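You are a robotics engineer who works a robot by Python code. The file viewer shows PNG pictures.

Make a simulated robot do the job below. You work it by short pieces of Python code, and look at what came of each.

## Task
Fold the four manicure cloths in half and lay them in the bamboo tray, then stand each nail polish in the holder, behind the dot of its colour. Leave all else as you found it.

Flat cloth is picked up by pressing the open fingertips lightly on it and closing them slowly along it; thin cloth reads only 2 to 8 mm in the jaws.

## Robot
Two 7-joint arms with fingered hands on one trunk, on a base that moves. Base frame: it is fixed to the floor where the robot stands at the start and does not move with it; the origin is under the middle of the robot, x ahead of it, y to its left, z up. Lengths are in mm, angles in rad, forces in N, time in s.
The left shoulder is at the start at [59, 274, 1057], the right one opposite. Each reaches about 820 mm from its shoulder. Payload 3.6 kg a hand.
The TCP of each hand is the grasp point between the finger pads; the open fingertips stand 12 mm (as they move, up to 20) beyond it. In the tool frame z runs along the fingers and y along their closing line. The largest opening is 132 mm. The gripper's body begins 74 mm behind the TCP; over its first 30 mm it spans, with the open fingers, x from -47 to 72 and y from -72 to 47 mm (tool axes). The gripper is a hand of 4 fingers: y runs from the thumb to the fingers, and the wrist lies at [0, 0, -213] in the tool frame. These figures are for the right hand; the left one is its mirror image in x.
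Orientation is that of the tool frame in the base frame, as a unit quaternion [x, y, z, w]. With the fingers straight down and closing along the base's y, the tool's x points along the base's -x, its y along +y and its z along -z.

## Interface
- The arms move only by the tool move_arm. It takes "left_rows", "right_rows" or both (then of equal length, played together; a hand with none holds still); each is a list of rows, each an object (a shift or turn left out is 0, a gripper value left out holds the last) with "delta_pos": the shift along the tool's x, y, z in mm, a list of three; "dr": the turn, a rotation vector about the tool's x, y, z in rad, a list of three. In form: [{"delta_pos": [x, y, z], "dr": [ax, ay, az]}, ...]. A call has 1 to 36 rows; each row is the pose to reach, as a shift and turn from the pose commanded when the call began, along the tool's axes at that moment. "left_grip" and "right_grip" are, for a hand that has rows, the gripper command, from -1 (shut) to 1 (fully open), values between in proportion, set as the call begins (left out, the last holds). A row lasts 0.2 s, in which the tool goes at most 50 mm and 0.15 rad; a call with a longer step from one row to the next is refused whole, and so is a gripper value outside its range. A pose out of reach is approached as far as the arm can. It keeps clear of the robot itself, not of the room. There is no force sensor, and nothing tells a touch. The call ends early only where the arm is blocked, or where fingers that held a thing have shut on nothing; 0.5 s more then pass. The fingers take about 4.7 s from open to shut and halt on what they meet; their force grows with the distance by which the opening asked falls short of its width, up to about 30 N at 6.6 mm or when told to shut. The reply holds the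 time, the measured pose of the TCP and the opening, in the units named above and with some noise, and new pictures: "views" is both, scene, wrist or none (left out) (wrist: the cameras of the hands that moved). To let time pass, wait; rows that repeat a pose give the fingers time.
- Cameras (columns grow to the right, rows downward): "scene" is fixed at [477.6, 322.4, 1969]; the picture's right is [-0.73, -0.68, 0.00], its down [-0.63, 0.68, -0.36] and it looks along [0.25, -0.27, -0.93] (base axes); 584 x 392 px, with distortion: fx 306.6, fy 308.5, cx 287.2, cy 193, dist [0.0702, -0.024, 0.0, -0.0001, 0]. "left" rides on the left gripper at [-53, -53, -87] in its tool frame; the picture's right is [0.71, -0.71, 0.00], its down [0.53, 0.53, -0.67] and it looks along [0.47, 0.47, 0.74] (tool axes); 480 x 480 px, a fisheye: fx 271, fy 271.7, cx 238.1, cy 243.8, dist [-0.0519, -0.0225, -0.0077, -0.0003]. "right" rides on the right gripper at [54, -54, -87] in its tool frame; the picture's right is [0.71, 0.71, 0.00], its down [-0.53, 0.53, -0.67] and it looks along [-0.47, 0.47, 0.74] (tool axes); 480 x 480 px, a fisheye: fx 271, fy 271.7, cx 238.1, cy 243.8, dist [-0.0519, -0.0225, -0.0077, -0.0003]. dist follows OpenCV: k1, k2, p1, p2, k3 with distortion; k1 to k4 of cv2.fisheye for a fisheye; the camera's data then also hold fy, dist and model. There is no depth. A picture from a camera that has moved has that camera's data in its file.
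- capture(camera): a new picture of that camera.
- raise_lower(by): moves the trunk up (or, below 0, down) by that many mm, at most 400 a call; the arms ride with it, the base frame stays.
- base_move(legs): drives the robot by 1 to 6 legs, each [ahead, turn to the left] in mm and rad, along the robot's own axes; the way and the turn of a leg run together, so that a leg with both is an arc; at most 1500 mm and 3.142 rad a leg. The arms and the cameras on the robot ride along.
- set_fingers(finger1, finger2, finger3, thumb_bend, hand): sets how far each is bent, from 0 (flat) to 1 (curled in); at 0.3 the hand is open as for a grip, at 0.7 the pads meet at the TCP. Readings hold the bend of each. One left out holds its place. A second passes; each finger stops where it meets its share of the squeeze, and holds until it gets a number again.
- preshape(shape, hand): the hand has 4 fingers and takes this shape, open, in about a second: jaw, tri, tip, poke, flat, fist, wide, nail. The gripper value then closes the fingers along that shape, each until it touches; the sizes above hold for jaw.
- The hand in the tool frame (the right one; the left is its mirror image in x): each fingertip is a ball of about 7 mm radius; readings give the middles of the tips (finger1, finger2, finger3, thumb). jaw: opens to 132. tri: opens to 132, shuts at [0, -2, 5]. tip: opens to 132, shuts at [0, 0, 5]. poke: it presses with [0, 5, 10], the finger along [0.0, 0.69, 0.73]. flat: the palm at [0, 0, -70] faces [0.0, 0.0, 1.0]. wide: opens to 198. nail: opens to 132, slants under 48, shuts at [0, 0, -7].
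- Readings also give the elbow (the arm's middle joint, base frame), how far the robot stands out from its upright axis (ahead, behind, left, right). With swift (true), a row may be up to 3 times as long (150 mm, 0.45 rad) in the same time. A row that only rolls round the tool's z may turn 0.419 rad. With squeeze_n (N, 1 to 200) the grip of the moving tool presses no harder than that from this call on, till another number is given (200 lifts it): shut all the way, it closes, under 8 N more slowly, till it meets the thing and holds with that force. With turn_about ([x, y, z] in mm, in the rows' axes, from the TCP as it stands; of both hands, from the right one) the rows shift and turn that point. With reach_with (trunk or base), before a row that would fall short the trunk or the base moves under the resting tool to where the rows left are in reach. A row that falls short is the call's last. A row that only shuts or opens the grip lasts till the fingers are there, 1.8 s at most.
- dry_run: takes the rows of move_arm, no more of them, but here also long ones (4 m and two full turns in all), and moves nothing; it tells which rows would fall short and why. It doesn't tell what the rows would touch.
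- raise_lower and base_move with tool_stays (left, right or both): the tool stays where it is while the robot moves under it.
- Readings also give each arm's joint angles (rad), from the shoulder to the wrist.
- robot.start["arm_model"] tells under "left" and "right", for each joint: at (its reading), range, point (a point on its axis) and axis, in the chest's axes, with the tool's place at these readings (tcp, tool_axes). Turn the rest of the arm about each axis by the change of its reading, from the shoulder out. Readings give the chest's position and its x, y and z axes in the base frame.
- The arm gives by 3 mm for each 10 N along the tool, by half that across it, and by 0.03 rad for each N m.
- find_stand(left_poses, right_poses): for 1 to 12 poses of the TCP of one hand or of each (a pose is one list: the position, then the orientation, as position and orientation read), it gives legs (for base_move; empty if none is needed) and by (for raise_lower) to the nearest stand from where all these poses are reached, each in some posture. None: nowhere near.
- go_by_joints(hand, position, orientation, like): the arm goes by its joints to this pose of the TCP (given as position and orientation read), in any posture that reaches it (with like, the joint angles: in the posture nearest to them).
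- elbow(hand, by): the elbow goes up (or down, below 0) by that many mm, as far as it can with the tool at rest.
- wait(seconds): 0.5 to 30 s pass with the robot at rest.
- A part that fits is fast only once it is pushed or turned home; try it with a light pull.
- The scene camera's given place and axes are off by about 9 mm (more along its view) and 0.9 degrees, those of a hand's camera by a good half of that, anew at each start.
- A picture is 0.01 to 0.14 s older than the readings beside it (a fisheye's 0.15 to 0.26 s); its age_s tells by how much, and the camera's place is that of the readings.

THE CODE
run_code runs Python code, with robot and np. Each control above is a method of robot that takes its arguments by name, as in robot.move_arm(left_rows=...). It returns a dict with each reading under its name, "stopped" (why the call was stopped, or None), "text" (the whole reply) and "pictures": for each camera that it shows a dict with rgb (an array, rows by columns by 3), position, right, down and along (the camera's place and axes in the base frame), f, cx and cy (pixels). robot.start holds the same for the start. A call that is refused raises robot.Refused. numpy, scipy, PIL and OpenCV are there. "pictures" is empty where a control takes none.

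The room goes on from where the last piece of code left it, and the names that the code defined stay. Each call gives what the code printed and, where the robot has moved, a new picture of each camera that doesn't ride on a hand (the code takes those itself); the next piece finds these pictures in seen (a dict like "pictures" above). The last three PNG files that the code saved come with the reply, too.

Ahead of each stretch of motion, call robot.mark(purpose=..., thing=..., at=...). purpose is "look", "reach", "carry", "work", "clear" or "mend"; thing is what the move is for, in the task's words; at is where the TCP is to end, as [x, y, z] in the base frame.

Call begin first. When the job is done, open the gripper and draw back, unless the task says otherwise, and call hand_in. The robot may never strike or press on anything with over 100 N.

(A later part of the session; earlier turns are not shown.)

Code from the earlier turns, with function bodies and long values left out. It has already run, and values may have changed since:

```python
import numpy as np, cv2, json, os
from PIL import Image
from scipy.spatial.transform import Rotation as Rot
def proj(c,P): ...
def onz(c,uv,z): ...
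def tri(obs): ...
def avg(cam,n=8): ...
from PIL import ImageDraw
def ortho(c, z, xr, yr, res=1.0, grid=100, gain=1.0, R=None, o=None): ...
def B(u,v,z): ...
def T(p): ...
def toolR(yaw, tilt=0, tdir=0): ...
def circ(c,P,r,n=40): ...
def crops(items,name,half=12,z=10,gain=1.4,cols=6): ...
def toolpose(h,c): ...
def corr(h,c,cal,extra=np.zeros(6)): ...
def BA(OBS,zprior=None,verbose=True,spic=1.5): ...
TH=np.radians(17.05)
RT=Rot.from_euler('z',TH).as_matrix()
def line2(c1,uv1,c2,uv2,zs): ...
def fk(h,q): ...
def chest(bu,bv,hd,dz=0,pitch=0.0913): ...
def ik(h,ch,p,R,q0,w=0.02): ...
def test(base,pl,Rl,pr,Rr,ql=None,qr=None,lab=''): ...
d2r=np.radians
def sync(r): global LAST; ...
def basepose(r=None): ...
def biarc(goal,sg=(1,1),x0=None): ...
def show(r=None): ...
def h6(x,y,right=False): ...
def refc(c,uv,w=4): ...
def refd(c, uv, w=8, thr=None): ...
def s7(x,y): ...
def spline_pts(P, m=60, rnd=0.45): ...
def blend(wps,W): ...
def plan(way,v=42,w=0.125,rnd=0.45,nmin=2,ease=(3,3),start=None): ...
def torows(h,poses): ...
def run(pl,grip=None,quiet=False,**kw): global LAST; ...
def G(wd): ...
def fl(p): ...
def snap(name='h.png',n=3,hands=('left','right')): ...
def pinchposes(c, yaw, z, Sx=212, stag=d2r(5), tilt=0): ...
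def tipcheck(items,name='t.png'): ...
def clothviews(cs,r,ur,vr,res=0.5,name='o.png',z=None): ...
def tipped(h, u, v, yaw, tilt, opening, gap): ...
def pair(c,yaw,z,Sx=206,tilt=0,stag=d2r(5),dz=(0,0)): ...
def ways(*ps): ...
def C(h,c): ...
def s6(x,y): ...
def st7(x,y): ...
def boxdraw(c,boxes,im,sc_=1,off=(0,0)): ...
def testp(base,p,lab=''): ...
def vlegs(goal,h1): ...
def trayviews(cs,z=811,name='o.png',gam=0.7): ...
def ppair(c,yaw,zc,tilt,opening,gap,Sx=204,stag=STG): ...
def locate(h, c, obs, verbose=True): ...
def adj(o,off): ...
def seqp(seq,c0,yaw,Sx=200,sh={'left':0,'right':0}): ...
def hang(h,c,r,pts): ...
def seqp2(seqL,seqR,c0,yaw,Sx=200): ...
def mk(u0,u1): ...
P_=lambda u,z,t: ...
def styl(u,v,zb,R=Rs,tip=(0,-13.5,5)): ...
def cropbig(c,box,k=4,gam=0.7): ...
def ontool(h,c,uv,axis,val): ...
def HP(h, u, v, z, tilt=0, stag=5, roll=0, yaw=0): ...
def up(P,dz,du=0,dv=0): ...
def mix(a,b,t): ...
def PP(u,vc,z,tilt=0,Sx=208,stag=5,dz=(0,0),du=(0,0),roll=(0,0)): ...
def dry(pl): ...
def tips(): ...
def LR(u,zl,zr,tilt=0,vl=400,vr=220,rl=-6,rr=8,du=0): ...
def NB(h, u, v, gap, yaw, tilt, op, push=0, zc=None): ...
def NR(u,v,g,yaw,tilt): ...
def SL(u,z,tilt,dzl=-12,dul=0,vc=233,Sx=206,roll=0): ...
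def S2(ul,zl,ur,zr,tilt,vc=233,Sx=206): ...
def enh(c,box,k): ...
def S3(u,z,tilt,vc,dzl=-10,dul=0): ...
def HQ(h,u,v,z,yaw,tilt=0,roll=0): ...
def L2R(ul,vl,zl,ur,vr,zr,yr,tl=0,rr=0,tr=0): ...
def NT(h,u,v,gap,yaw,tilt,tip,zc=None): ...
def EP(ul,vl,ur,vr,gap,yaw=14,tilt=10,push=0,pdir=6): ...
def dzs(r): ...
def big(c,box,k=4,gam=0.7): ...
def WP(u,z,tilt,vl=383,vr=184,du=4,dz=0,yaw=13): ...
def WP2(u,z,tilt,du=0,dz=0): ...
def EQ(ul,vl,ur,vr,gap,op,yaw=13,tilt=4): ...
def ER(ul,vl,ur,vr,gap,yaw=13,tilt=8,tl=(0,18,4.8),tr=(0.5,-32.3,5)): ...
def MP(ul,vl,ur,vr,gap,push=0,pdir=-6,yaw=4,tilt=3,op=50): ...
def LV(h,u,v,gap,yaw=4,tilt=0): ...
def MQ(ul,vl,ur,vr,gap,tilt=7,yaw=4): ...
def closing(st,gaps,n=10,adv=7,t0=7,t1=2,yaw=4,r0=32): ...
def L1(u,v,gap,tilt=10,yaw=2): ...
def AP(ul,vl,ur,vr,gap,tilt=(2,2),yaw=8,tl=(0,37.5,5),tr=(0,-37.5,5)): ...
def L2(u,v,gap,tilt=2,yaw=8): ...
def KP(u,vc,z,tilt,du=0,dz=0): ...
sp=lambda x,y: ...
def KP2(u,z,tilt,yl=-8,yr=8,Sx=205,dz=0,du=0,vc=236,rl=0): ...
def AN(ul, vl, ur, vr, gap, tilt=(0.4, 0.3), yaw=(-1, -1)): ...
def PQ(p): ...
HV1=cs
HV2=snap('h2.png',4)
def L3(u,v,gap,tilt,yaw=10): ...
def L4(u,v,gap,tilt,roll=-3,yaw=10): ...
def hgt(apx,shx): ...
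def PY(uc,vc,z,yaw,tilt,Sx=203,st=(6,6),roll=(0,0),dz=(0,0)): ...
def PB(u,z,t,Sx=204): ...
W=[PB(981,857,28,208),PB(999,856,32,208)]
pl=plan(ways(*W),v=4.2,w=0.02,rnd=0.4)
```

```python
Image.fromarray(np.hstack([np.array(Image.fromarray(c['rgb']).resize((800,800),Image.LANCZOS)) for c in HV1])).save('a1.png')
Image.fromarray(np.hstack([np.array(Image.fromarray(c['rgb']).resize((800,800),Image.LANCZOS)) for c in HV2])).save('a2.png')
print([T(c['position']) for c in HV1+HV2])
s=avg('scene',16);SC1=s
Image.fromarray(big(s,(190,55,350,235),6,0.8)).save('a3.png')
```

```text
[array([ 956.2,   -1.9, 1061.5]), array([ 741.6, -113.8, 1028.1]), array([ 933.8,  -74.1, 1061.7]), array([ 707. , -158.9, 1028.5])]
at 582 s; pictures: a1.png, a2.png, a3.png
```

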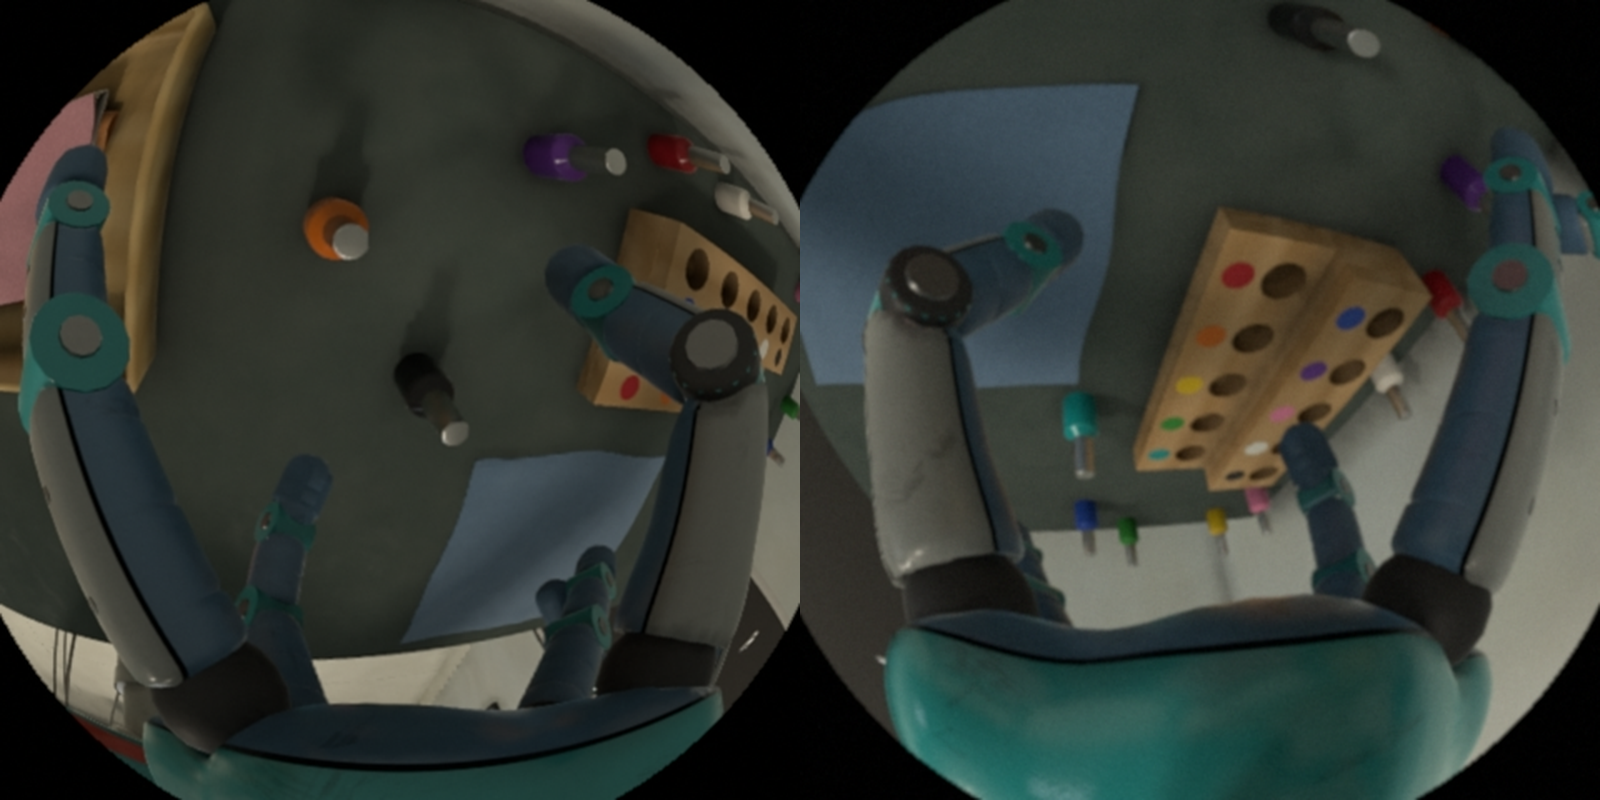

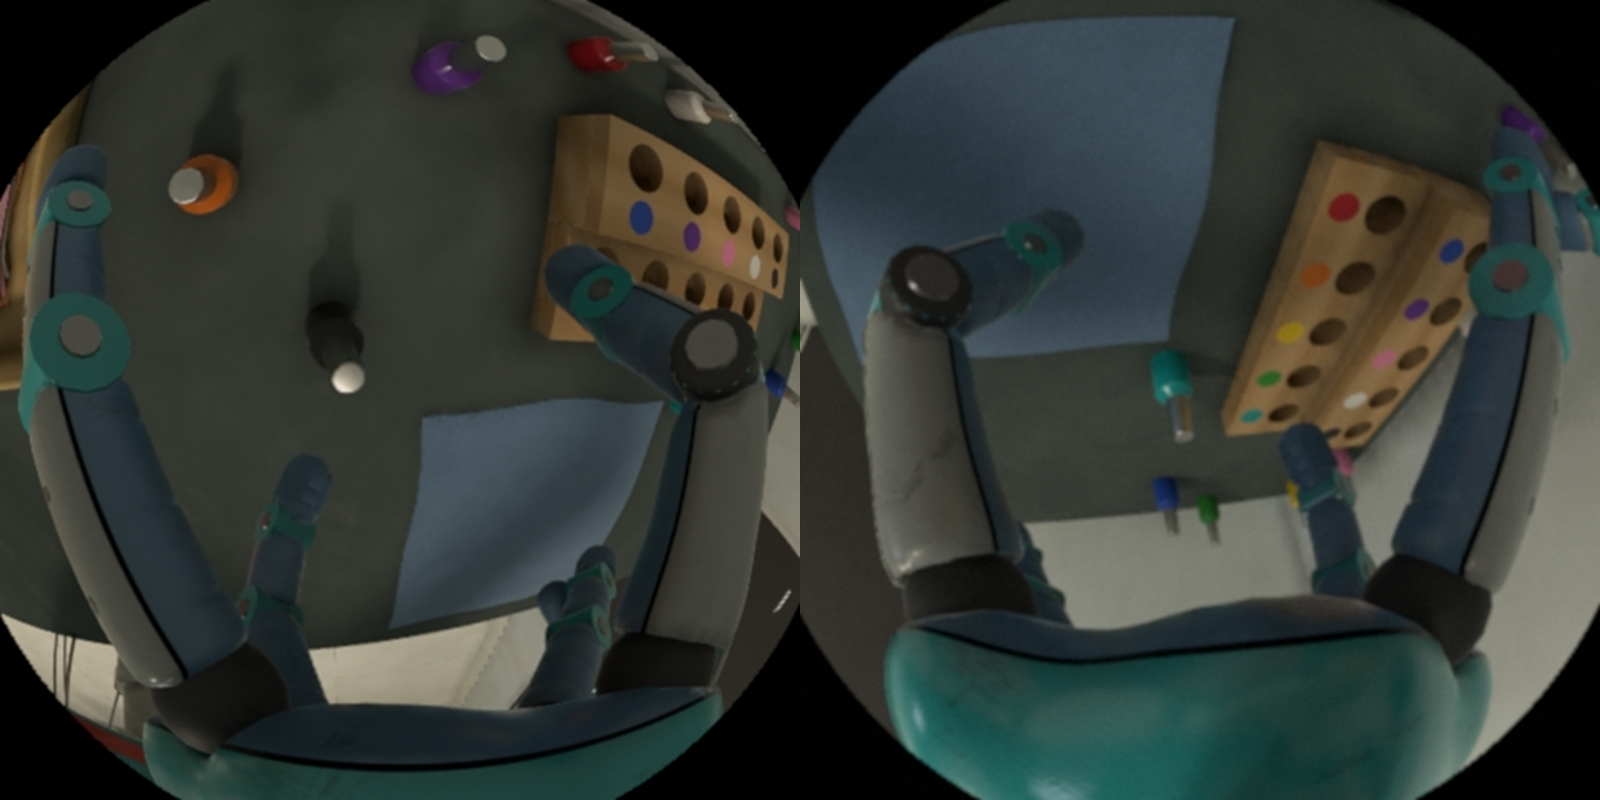

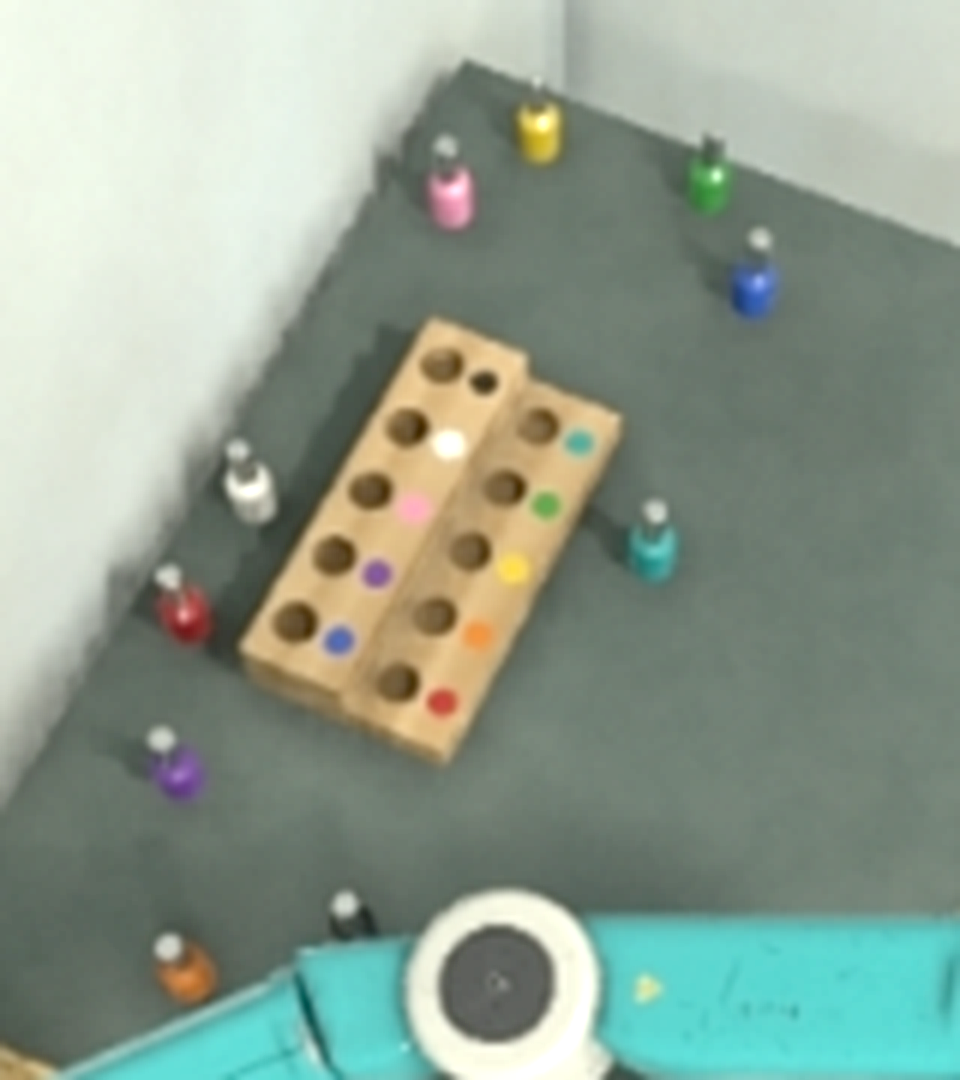

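```python
W=[PB(1000,896,33,210),PB(885,985,17,222)]
pl=plan(ways(*W),v=22,w=0.09,rnd=0.45)
if dry(pl):
    r=run(pl)
    avg('left',2)
    cs=snap('h.png',5);BL39=cs
    trayviews([('left',cs[0]),('right',cs[1])],828,'o.png')
```

```text
dry 11 ok
t 584.4 stopped None base [318.3 135.3   4.8] chest z 1137.3 0.0312
  left [898.5 353.  984.9] cmd-meas [-0.5  0.   0.1] z [0.295, -0.0, -0.955] yaw -173.7 w 21.1 bend [0.05, 0.63, 0.06, 0.64] tips [[-95.4, -0.1, -9.2], [-0.6, 18.0, 4.6], [94.3, 0.1, -8.4], [0.4, -17.6, 4.9]] q [1.49, 0.76, -1.18, 1.4, -1.78, 1.45, 0.97] elb [ 625.2  551.8 1168. ]
  right [898.4 130.5 984.5] cmd-meas [-0.4  0.5  0.5] z [0.292, -0.003, -0.956] yaw 6.3 w 22.4 bend [0.06, 0.63, 0.05, 0.63] tips [[96.5, 0.1, -9.2], [0.0, 17.7, 4.7], [-96.0, 0.3, -9.1], [-0.4, -16.1, 5.2]] q [1.66, 0.48, -1.33, 1.25, 1.4, -1.45, 1.1] elb [ 700.  -125.6 1188.9]
  note: ["left joints allow a turn about the tool's z of: [3.84, -2.094]", "right joints allow a turn about the tool's z of: [1.92, -4.014]"]
at 584 s; pictures: scene, h.png, o.png
```

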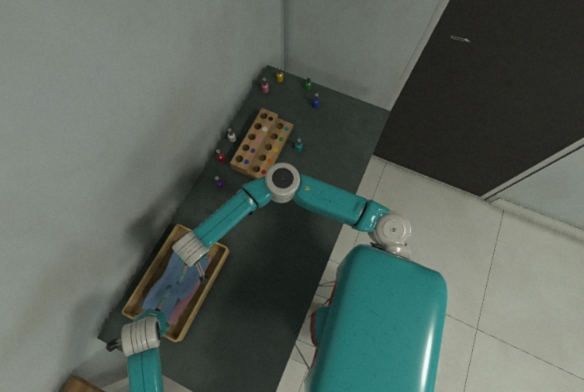

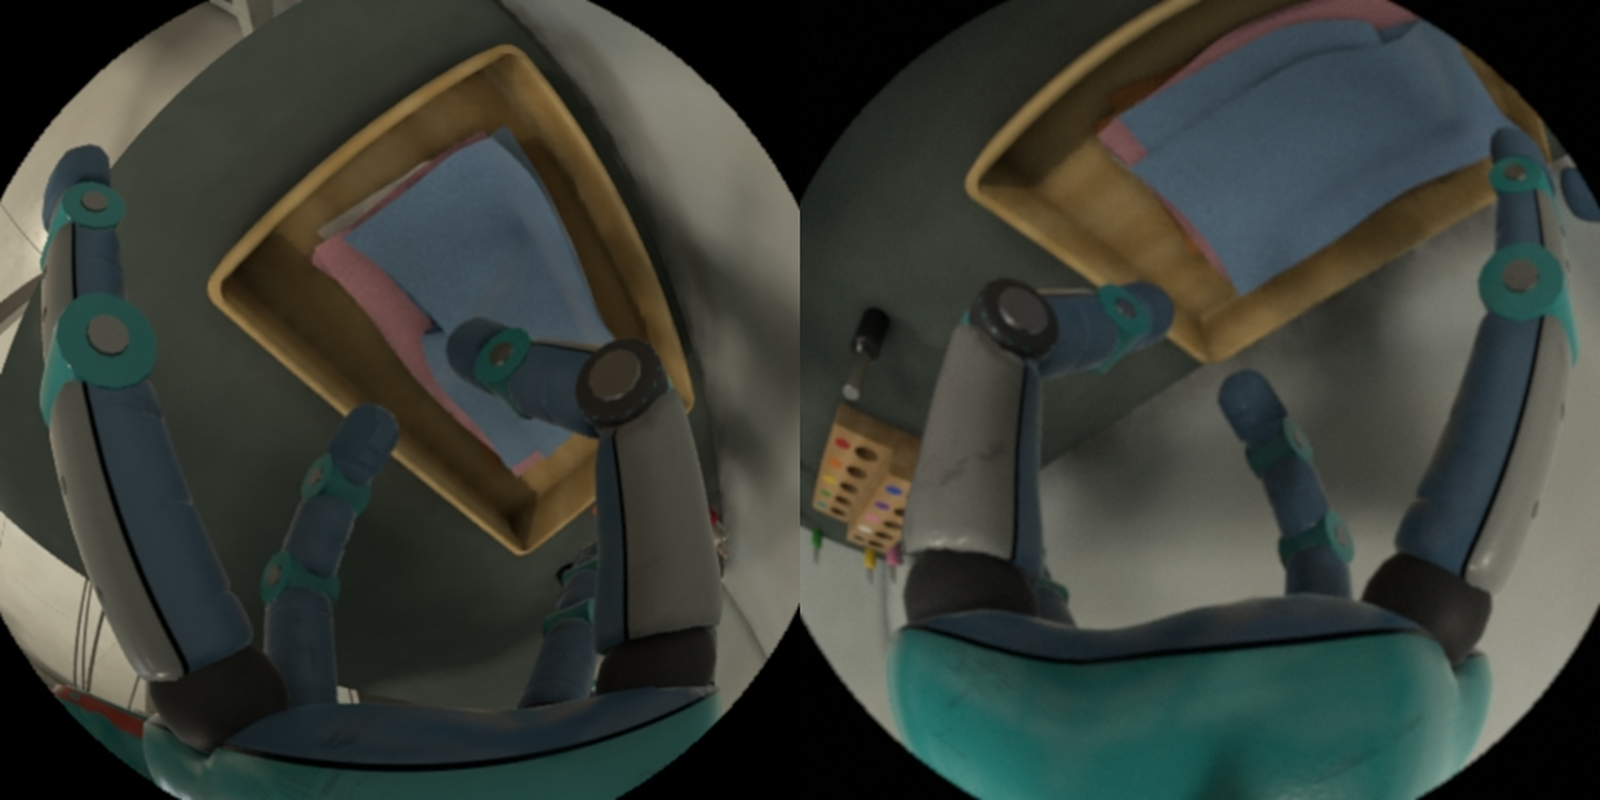

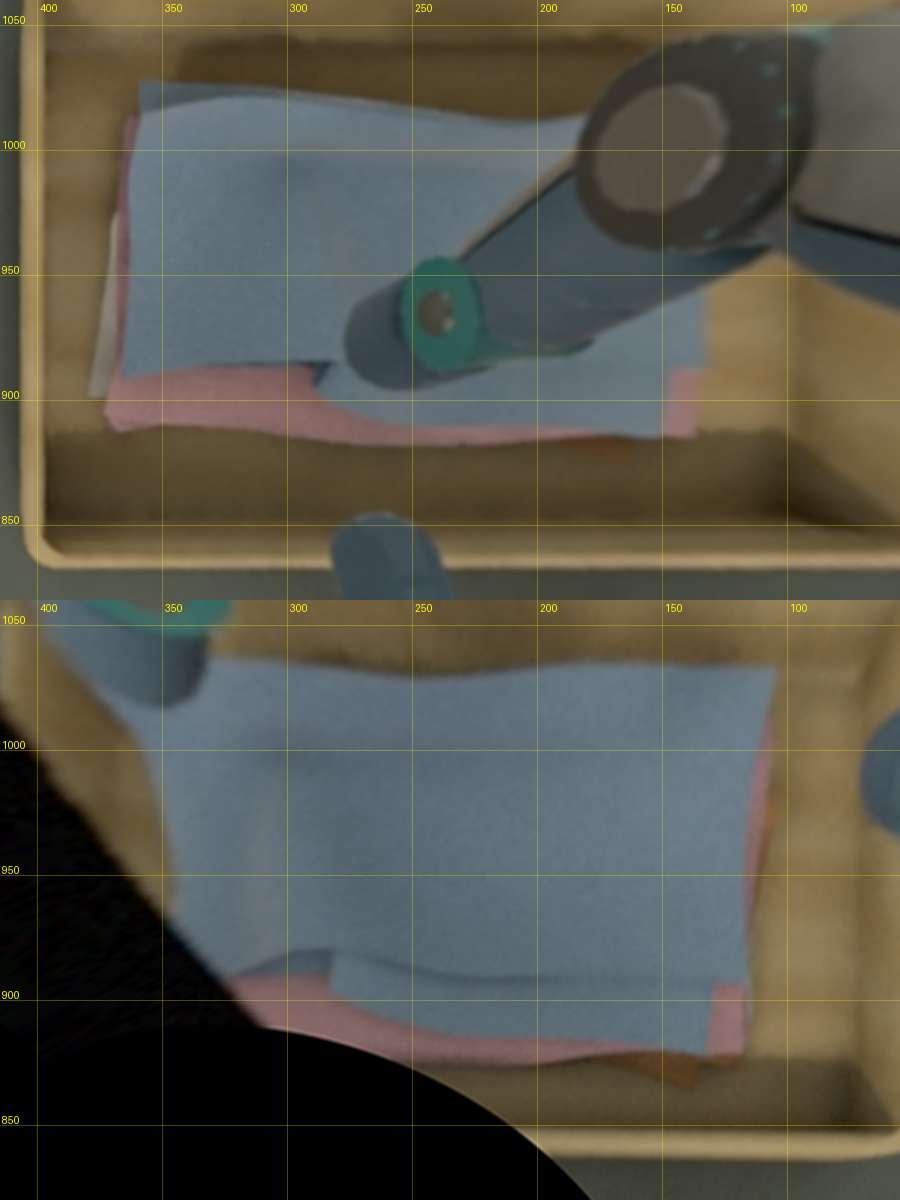

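```python
def crop(c,cx,cy,w=45,k=8,gam=0.6):
    x0,y0=int(cx-w),int(cy-w);a=big(c,(x0,y0,x0+2*w,y0+2*w),k,gam);im=Image.fromarray(a);d=ImageDraw.Draw(im,'RGBA')
    for x in range((x0//10+1)*10,x0+2*w,10): X=(x-x0+.5)*k;d.line([(X,0),(X,12)],fill='yellow');d.text((X+2,12),str(x),fill='yellow')
    for y in range((y0//10+1)*10,y0+2*w,10): Y=(y-y0+.5)*k;d.line([(0,Y),(12,Y)],fill='yellow');d.text((14,Y-5),str(y),fill='yellow')
    return np.array(im)
A=[crop(HV1[0],*h6(575,158),36,7),crop(HV2[0],*h6(460,62),36,7),crop(HV1[0],*h6(338,230),36,7)]
Bq=[crop(HV2[0],*h6(203,185),36,7),crop(HV1[1],*h6(1082,435,True),36,7),crop(HV2[1],*h6(1175,395,True),36,7)]
Image.fromarray(np.vstack([np.hstack(A),np.hstack(Bq)])).save('a1.png')
```

```text
at 584 s; pictures: a1.png
```

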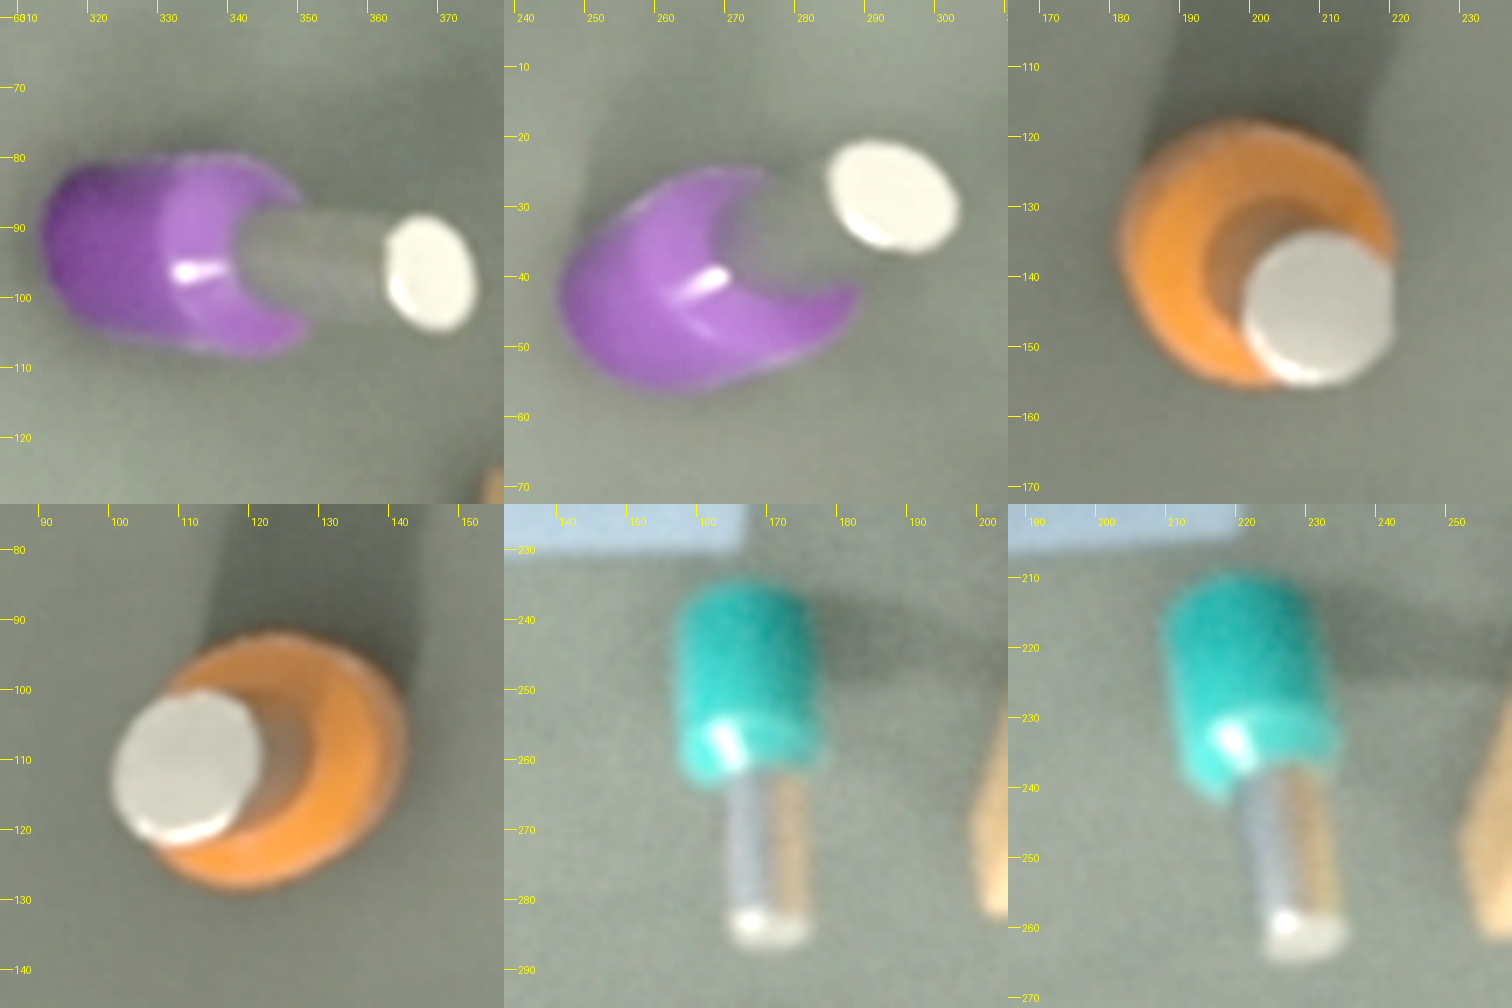

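```python
cL1,cL2,cR1,cR2=C('left',HV1[0]),C('left',HV2[0]),C('right',HV1[1]),C('right',HV2[1])
tops={}
for n,o in {'orange':[(cL1,(210,144.5)),(cL2,(111,111.3))],'purple':[(cL1,(369,96.5)),(cL2,(294,28.5))],'teal':[(cR1,(170.5,284.5)),(cR2,(230,261.5))],
  'black':[(cL1,refd(HV1[0],h6(454,430))),(cL2,refd(HV2[0],h6(348,377))),(cR1,refd(HV1[1],h6(1364,43,True)))],'black2':[(cL1,refd(HV1[0],h6(454,430))),(cL2,refd(HV2[0],h6(348,377)))]}.items():
    P,e=tri(o);tops[n]=P;print(n,T(P),np.round(e,1))
def ring(P,r,n=48):
    t=np.linspace(0,2*np.pi,n);return P+r*np.c_[np.cos(t),np.sin(t),0*t]
def cropov(c,cc,rings,w=36,k=7,cen=None,gam=0.6):
    uv=np.vstack([proj(cc,r) for r in rings]);cx,cy=cen or (uv.min(0)+uv.max(0))/2
    x0,y0=int(cx-w),int(cy-w);im=Image.fromarray(crop(c,cx,cy,w,k,gam));d=ImageDraw.Draw(im)
    for r in rings:
        for p in proj(cc,r): X,Y=(p[0]-x0+.5)*k,(p[1]-y0+.5)*k;d.ellipse([X-.8,Y-.8,X+.8,Y+.8],fill='red')
    return np.array(im)
def bottle(top,H=78,rb=14,hb=38,rc=6.8,hc=45):
    b=top-[0,0,H];return [ring(b,rb),ring(b+[0,0,hb],rb),ring(b+[0,0,hc],rc),ring(top,rc)]
ims=[]
for n,c,cc in [('purple',HV1[0],cL1),('purple',HV2[0],cL2),('orange',HV1[0],cL1),('orange',HV2[0],cL2),('teal',HV1[1],cR1),('teal',HV2[1],cR2)]:
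    ims.append(cropov(c,cc,bottle(tops[n],H=tops[n][2]-802)))
Image.fromarray(np.vstack([np.hstack(ims[:3]),np.hstack(ims[3:])])).save('a1.png')
```

```text
orange [931.9 -31.9 871.3] [0.2 0.2]
purple [1008.1 -154.4  871.1] [0.1 0.1]
teal [ 775.2 -450.9  872.3] [0.3 0.3]
black [ 842.3 -106.6  866.7] [0.6 2.5 3.1]
black2 [ 844.4 -103.4  871.2] [0.3 0.3]
at 584 s; pictures: a1.png
```

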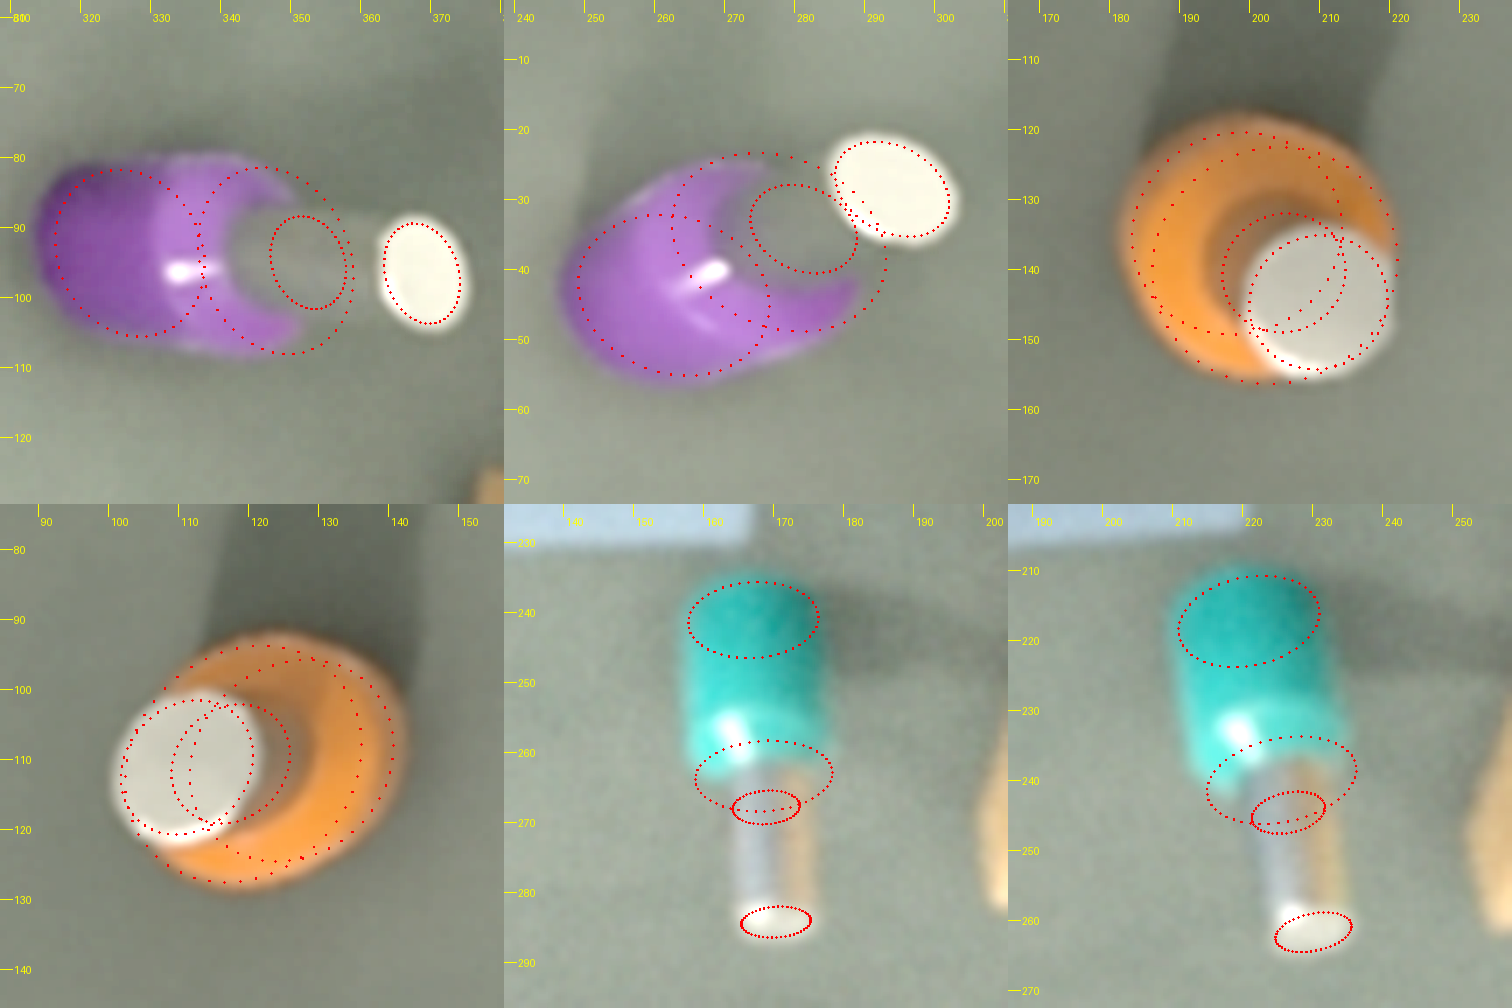

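```python
def bottle(top,H=70.5,rb=15,hb=31,rc=7.4,hc=37):
    b=top-[0,0,H];return [ring(b,rb),ring(b+[0,0,hb],rb),ring(b+[0,0,hc],8),ring(top,rc)]
pts={'red':[(1238,275),(1344,207)],'orange':[(1211,336),(1315,275)],'yellow':[(1189,385),(1290,332)],'green':[(1172,424),(1269,379)],'teal':[(1158,454),(1252,415)],
'blue':[(1350,318),(1451,251)],'purple':[(1313,371),(1416,309)],'pink':[(1282,413),(1384,359)],'white':[(1257,448),(1355,401)]}
for n,(a,b) in pts.items():
    P,e=tri([(cR1,refd(HV1[1],h6(*a,True),6)),(cR2,refd(HV2[1],h6(*b,True),6))]);print(n,T(P),np.round(e,1))
ims=[np.array(ortho(cR1,826,(830,1010),(-545,-230),0.35,50,1.5,RT,np.zeros(3))),np.array(ortho(cR2,826,(830,1010),(-545,-230),0.35,50,1.5,RT,np.zeros(3)))]
Image.fromarray(np.vstack(ims)).save('a1.png')
ims=[np.array(ortho(cR1,855,(900,1020),(-545,-230),0.35,50,1.5,RT,np.zeros(3))),np.array(ortho(cL1,855,(900,1020),(-545,-230),0.35,50,1.5,RT,np.zeros(3))),np.array(ortho(cL2,855,(900,1020),(-545,-230),0.35,50,1.5,RT,np.zeros(3)))]
Image.fromarray(np.vstack(ims)).save('a2.png')
```

```text
red [ 858.7 -280.   824.2] [0.3 0.3]
orange [ 858.5 -337.2  823.8] [0.4 0.4]
yellow [ 857.3 -392.7  825.7] [0.5 0.5]
green [ 857.4 -450.5  825.1] [0.4 0.4]
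teal [ 857.6 -509.6  824.3] [0.5 0.5]
blue [ 935.8 -281.   851.6] [0.4 0.4]
purple [ 934.6 -337.2  852.4] [0.5 0.5]
pink [ 933.  -393.1  854.2] [0.4 0.4]
white [ 933.4 -450.8  853.7] [0.5 0.5]
at 584 s; pictures: a1.png, a2.png
```

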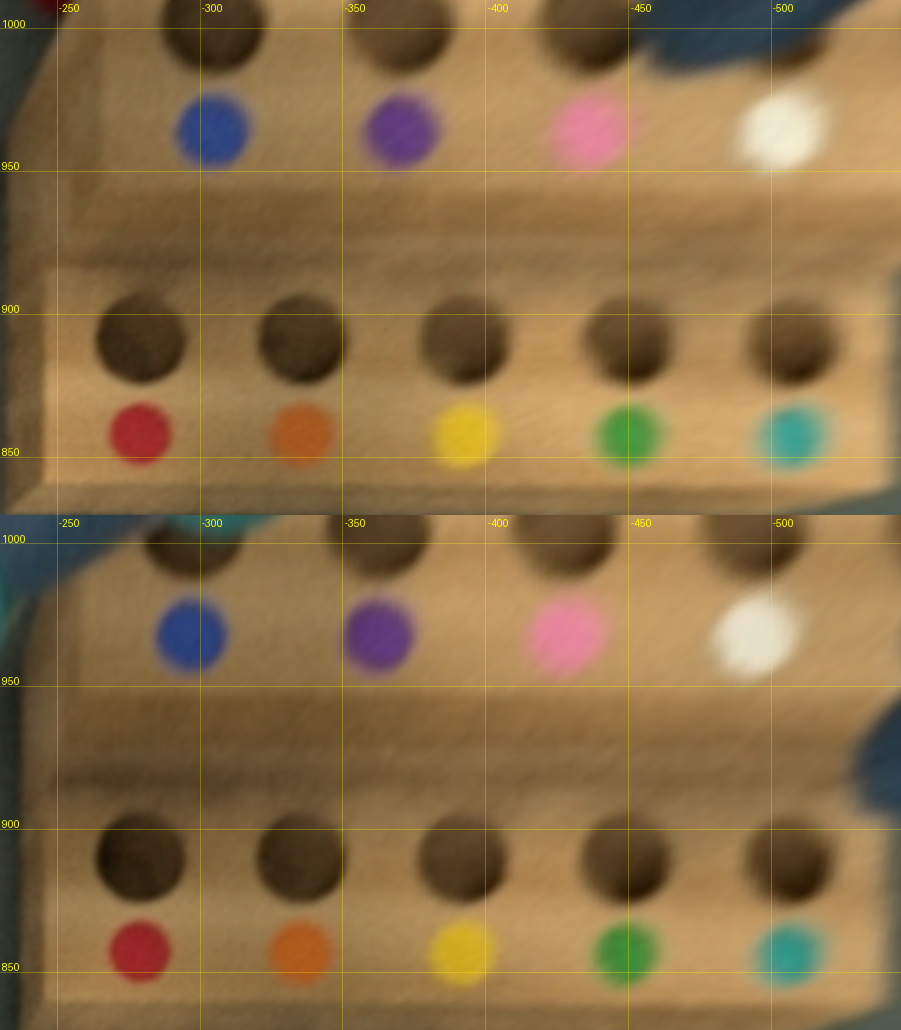

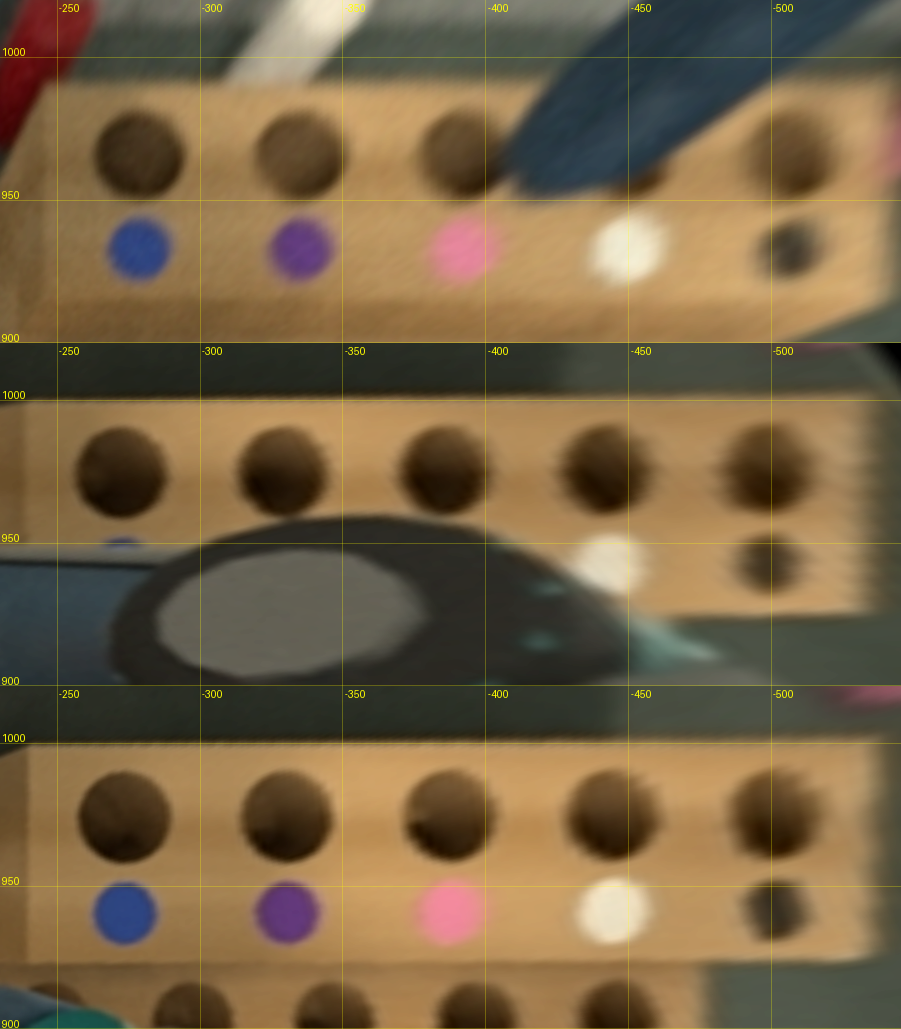

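```python
s=C('scene',SC1)
spx={'yellow':(538,85),'green':(713,140),'pink':(446,150),'blue':(760,239),'white':(238,452),'red':(168,577),'purple':(162,740),'teal':(656,512),'black':(345,906),'orange':(168,946)}
POL={}
for n,(x,y) in spx.items():
    POL[n]=T(onz(s,[(190+(x+.5)/6-.5,55+(y+.5)/6-.5)],871.5)[0]);print(n,POL[n])
hpx={'red':(398,685),'orange':(434,617),'yellow':(469,552),'green':(504,488),'teal':(538,426),'blue':(295,622),'purple':(334,555),'pink':(370,490),'white':(407,427),'black':(442,366)}
FR=('red','orange','yellow','green','teal')
HOL={}
for n,(x,y) in hpx.items():
    HOL[n]=T(onz(s,[(190+(x+.5)/6-.5,55+(y+.5)/6-.5)],825 if n in FR else 854)[0]);print(n,HOL[n])
def chest2(bu,bv,hd,z=1140):
    Rz=Rot.from_euler('z',TH+hd).as_matrix()
    return B(bu,bv,0)+Rz@np.array([9,-2,z]),Rz@Rot.from_euler('y',0.031).as_matrix()
def VP(u,v,z,yaw=45,tilt=0,tdir=0): return (B(u,v,z),toolR(TH+d2r(yaw),d2r(tilt),TH+d2r(tdir)))
def standtest(st,yaw=45,tilt=0):
    ch=chest2(st[0],st[1],d2r(st[2]));sh=ch[0]+ch[1]@np.array([38.7,-275.8,23.4]);print(st,'shoulder',T(sh))
    for n in POL:
        o=[]
        for (u,v,z) in((*POL[n][:2],865),(*POL[n][:2],985),(*HOL[n][:2],890)):
            p,R=VP(u,v,z,yaw,tilt);q,e,el=ik('right',ch,p,R,[1.5,0.4,-1.3,1.1,1.5,-1.45,0.5])
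            o.append((int(np.linalg.norm(p-213*R[:,2]-sh)),round(e,1),np.round(q,1).tolist()))
        print(n,o)
standtest((312,-215,38))
```

```text
yellow [1006.7 -739.6  871.5]
green [ 867.2 -748.1  871.5]
pink [1043.5 -657.2  871.5]
blue [ 801.3 -681.7  871.5]
white [1062.  -366.3  871.5]
red [1058.7 -260.8  871.5]
purple [1004.1 -154.5  871.5]
teal [ 779.1 -444.8  871.5]
black [ 843.5 -103.   871.5]
orange [932.  -33.6 871.5]
red [ 895.8 -272.1  825. ]
orange [ 896.3 -329.3  825. ]
yellow [ 896.4 -385.7  825. ]
green [ 896.1 -442.9  825. ]
teal [ 895.7 -499.7  825. ]
blue [ 971.9 -273.7  854. ]
purple [ 971.4 -330.5  854. ]
pink [ 972.  -386.7  854. ]
white [ 971.2 -443.2  854. ]
black [ 970.9 -499.   854. ]
(312, -215, 38) shoulder [ 521.2 -404.1 1162.2]
yellow [(596, np.float64(0.0), [0.7, 1.6, -1.6, 0.6, 2.5, -1.2, -1.2]), (591, np.float64(0.0), [1.0, 1.8, -1.5, 0.6, 2.2, -1.5, -1.1]), (380, np.float64(0.0), [1.0, 1.8, -1.3, 2.0, 1.7, -1.2, 0.3])]
green [(495, np.float64(0.0), [1.0, 2.1, -2.0, 1.4, 2.4, -0.8, -1.1]), (489, np.float64(0.0), [1.1, 2.4, -1.8, 1.5, 2.2, -1.2, -0.9]), (381, np.float64(0.0), [0.9, 1.9, -1.3, 2.0, 1.7, -1.1, 0.2])]
pink [(586, np.float64(0.0), [0.8, 1.6, -1.4, 0.7, 2.2, -1.2, -0.9]), (581, np.float64(0.0), [1.0, 1.7, -1.3, 0.7, 2.0, -1.5, -0.9]), (455, np.float64(0.0), [1.0, 1.6, -1.3, 1.6, 1.7, -1.3, 0.1])]
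blue [(403, np.float64(0.0), [0.9, 2.3, -1.9, 1.9, 2.1, -0.7, -0.7]), (396, np.float64(10.8), [1.0, 2.5, -1.7, 1.9, 2.1, -1.1, -0.7]), (472, np.float64(0.0), [1.2, 1.3, -1.2, 1.5, 1.6, -1.4, 0.3])]
white [(548, np.float64(0.0), [1.1, 1.3, -1.3, 1.1, 1.7, -1.3, -0.2]), (543, np.float64(0.0), [1.3, 1.4, -1.2, 1.1, 1.7, -1.6, -0.1]), (455, np.float64(0.0), [1.0, 1.7, -1.3, 1.6, 1.8, -1.2, -0.0])]
red [(562, np.float64(0.0), [1.2, 1.1, -1.3, 0.9, 1.6, -1.4, -0.0]), (557, np.float64(0.0), [1.4, 1.2, -1.2, 1.0, 1.6, -1.6, -0.0]), (401, np.float64(0.0), [1.1, 1.4, -1.3, 1.9, 1.6, -1.3, 0.6])]
purple [(550, np.float64(0.0), [1.3, 0.9, -1.3, 1.0, 1.6, -1.4, 0.2]), (544, np.float64(0.0), [1.4, 1.0, -1.2, 1.1, 1.6, -1.6, 0.3]), (460, np.float64(0.0), [1.1, 1.5, -1.2, 1.6, 1.7, -1.3, 0.2])]
teal [(274, np.float64(0.0), [0.9, 2.1, -1.4, 2.4, 1.5, -0.9, 0.5]), (263, np.float64(0.0), [1.1, 2.3, -1.3, 2.4, 1.9, -1.2, 0.3]), (391, np.float64(0.0), [0.9, 2.0, -1.4, 1.9, 1.8, -1.0, -0.0])]
black [(449, np.float64(0.0), [1.3, 0.9, -1.3, 1.7, 1.5, -1.4, 0.9]), (442, np.float64(0.0), [1.4, 1.0, -1.2, 1.7, 1.7, -1.6, 0.9]), (463, np.float64(0.0), [0.9, 1.8, -1.3, 1.6, 1.9, -1.1, -0.2])]
orange [(559, np.float64(0.0), [1.4, 0.6, -1.3, 1.0, 1.5, -1.4, 0.5]), (554, np.float64(0.0), [1.5, 0.7, -1.2, 1.0, 1.6, -1.6, 0.5]), (387, np.float64(0.0), [1.1, 1.6, -1.3, 1.9, 1.6, -1.3, 0.5])]
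at 584 s; pictures: none, as the robot has not moved
```

```python
def standtest(st,yaw=45,tilt=0,z=1140):
    ch=chest2(st[0],st[1],d2r(st[2]),z);sh=ch[0]+ch[1]@np.array([38.7,-275.8,23.4]);print(st,'shoulder',T(sh))
    for n in POL:
        o=[]
        for (u,v,zz) in((*POL[n][:2],865),(*POL[n][:2],970),(*HOL[n][:2],890)):
            p,R=VP(u,v,zz,yaw,tilt);q,e,el=ik('right',ch,p,R,[1.4,0.4,-1.3,1.1,1.5,-1.45,0.5])
            o.append('%d e%.0f q2 %.2f q4 %.2f el %s'%(np.linalg.norm(p-213*R[:,2]-sh),e,q[1],q[3],T(el).round().astype(int).tolist()))
        print(' ',n,' | '.join(o))
standtest((318,-235,35))
standtest((322,-225,32))
# wall
for nm,c in(('BL39',BL39[0]),):
    pass
im=[np.array(ortho(C('scene',SC1),802,(980,1180),(-820,-100),0.6,50,1.3,RT,np.zeros(3)))]
im.append(np.array(ortho(cL1,802,(980,1180),(-820,-100),0.6,50,1.5,RT,np.zeros(3))))
im.append(np.array(ortho(cR1,802,(980,1180),(-820,-100),0.6,50,1.5,RT,np.zeros(3))))
Image.fromarray(np.vstack(im)).save('a1.png')
```

```text
(318, -235, 35) shoulder [ 517.  -434.8 1162.2]
  yellow 582 e0 q2 1.65 q4 0.76 el [745, -654, 1167] | 577 e0 q2 1.79 q4 0.80 el [730, -661, 1212] | 387 e0 q2 1.62 q4 1.95 el [764, -628, 1191]
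  green 477 e0 q2 2.11 q4 1.54 el [652, -698, 1265] | 470 e0 q2 2.30 q4 1.56 el [602, -706, 1291] | 383 e0 q2 1.77 q4 1.96 el [734, -656, 1213]
  pink 577 e0 q2 1.55 q4 0.81 el [766, -630, 1155] | 571 e0 q2 1.67 q4 0.85 el [755, -637, 1198] | 461 e0 q2 1.49 q4 1.60 el [786, -598, 1171]
  blue 385 e0 q2 2.27 q4 1.98 el [614, -698, 1298] | 377 e0 q2 2.50 q4 2.00 el [544, -705, 1314] | 486 e0 q2 1.20 q4 1.46 el [821, -517, 1147]
  white 555 e0 q2 1.18 q4 1.00 el [820, -516, 1131] | 549 e0 q2 1.26 q4 1.04 el [818, -523, 1177] | 458 e0 q2 1.61 q4 1.62 el [765, -628, 1186]
  red 575 e0 q2 0.92 q4 0.81 el [829, -432, 1121] | 569 e0 q2 1.00 q4 0.86 el [831, -439, 1172] | 416 e0 q2 1.30 q4 1.81 el [812, -544, 1155]
  purple 568 e0 q2 0.75 q4 0.88 el [823, -377, 1118] | 562 e0 q2 0.83 q4 0.93 el [826, -383, 1170] | 469 e0 q2 1.35 q4 1.55 el [806, -561, 1158]
  teal 275 e0 q2 1.91 q4 2.40 el [704, -676, 1234] | 263 e0 q2 2.10 q4 2.43 el [657, -691, 1273] | 388 e0 q2 1.90 q4 1.94 el [706, -674, 1234]
  black 473 e0 q2 0.79 q4 1.53 el [825, -389, 1118] | 465 e0 q2 0.85 q4 1.57 el [828, -392, 1170] | 462 e0 q2 1.72 q4 1.60 el [744, -649, 1201]
  orange 583 e0 q2 0.44 q4 0.71 el [787, -281, 1115] | 577 e0 q2 0.52 q4 0.77 el [794, -287, 1170] | 398 e0 q2 1.46 q4 1.90 el [791, -590, 1171]
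(322, -225, 32) shoulder [ 510.3 -434.9 1162.2]
  yellow 588 e0 q2 1.57 q4 0.69 el [741, -651, 1153] | 582 e0 q2 1.70 q4 0.73 el [730, -658, 1199] | 393 e0 q2 1.56 q4 1.92 el [759, -627, 1183]
  green 482 e0 q2 2.06 q4 1.51 el [645, -701, 1257] | 475 e0 q2 2.24 q4 1.53 el [600, -707, 1286] | 390 e0 q2 1.71 q4 1.93 el [729, -657, 1203]
  pink 583 e0 q2 1.47 q4 0.74 el [764, -623, 1144] | 578 e0 q2 1.58 q4 0.78 el [755, -630, 1189] | 468 e0 q2 1.42 q4 1.56 el [781, -596, 1164]
  blue 390 e0 q2 2.23 q4 1.95 el [606, -703, 1291] | 382 e0 q2 2.43 q4 1.97 el [542, -707, 1310] | 492 e0 q2 1.14 q4 1.43 el [815, -513, 1143]
  white 562 e0 q2 1.10 q4 0.94 el [815, -509, 1127] | 556 e0 q2 1.18 q4 0.99 el [814, -515, 1175] | 464 e0 q2 1.55 q4 1.58 el [760, -626, 1178]
  red 581 e0 q2 0.84 q4 0.74 el [822, -422, 1119] | 575 e0 q2 0.92 q4 0.80 el [824, -430, 1171] | 422 e0 q2 1.24 q4 1.78 el [806, -543, 1151]
  purple 574 e0 q2 0.68 q4 0.82 el [815, -370, 1117] | 568 e0 q2 0.76 q4 0.87 el [818, -376, 1170] | 476 e0 q2 1.29 q4 1.52 el [800, -558, 1153]
  teal 281 e0 q2 1.86 q4 2.38 el [696, -680, 1225] | 269 e0 q2 2.03 q4 2.41 el [655, -693, 1264] | 395 e0 q2 1.84 q4 1.91 el [701, -677, 1223]
  black 477 e0 q2 0.74 q4 1.51 el [818, -389, 1116] | 470 e0 q2 0.80 q4 1.54 el [821, -391, 1169] | 468 e0 q2 1.65 q4 1.56 el [739, -649, 1191]
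  orange 588 e0 q2 0.37 q4 0.64 el [776, -275, 1115] | 582 e0 q2 0.45 q4 0.71 el [784, -282, 1170] | 404 e0 q2 1.40 q4 1.87 el [785, -589, 1165]
at 584 s; pictures: a1.png
```

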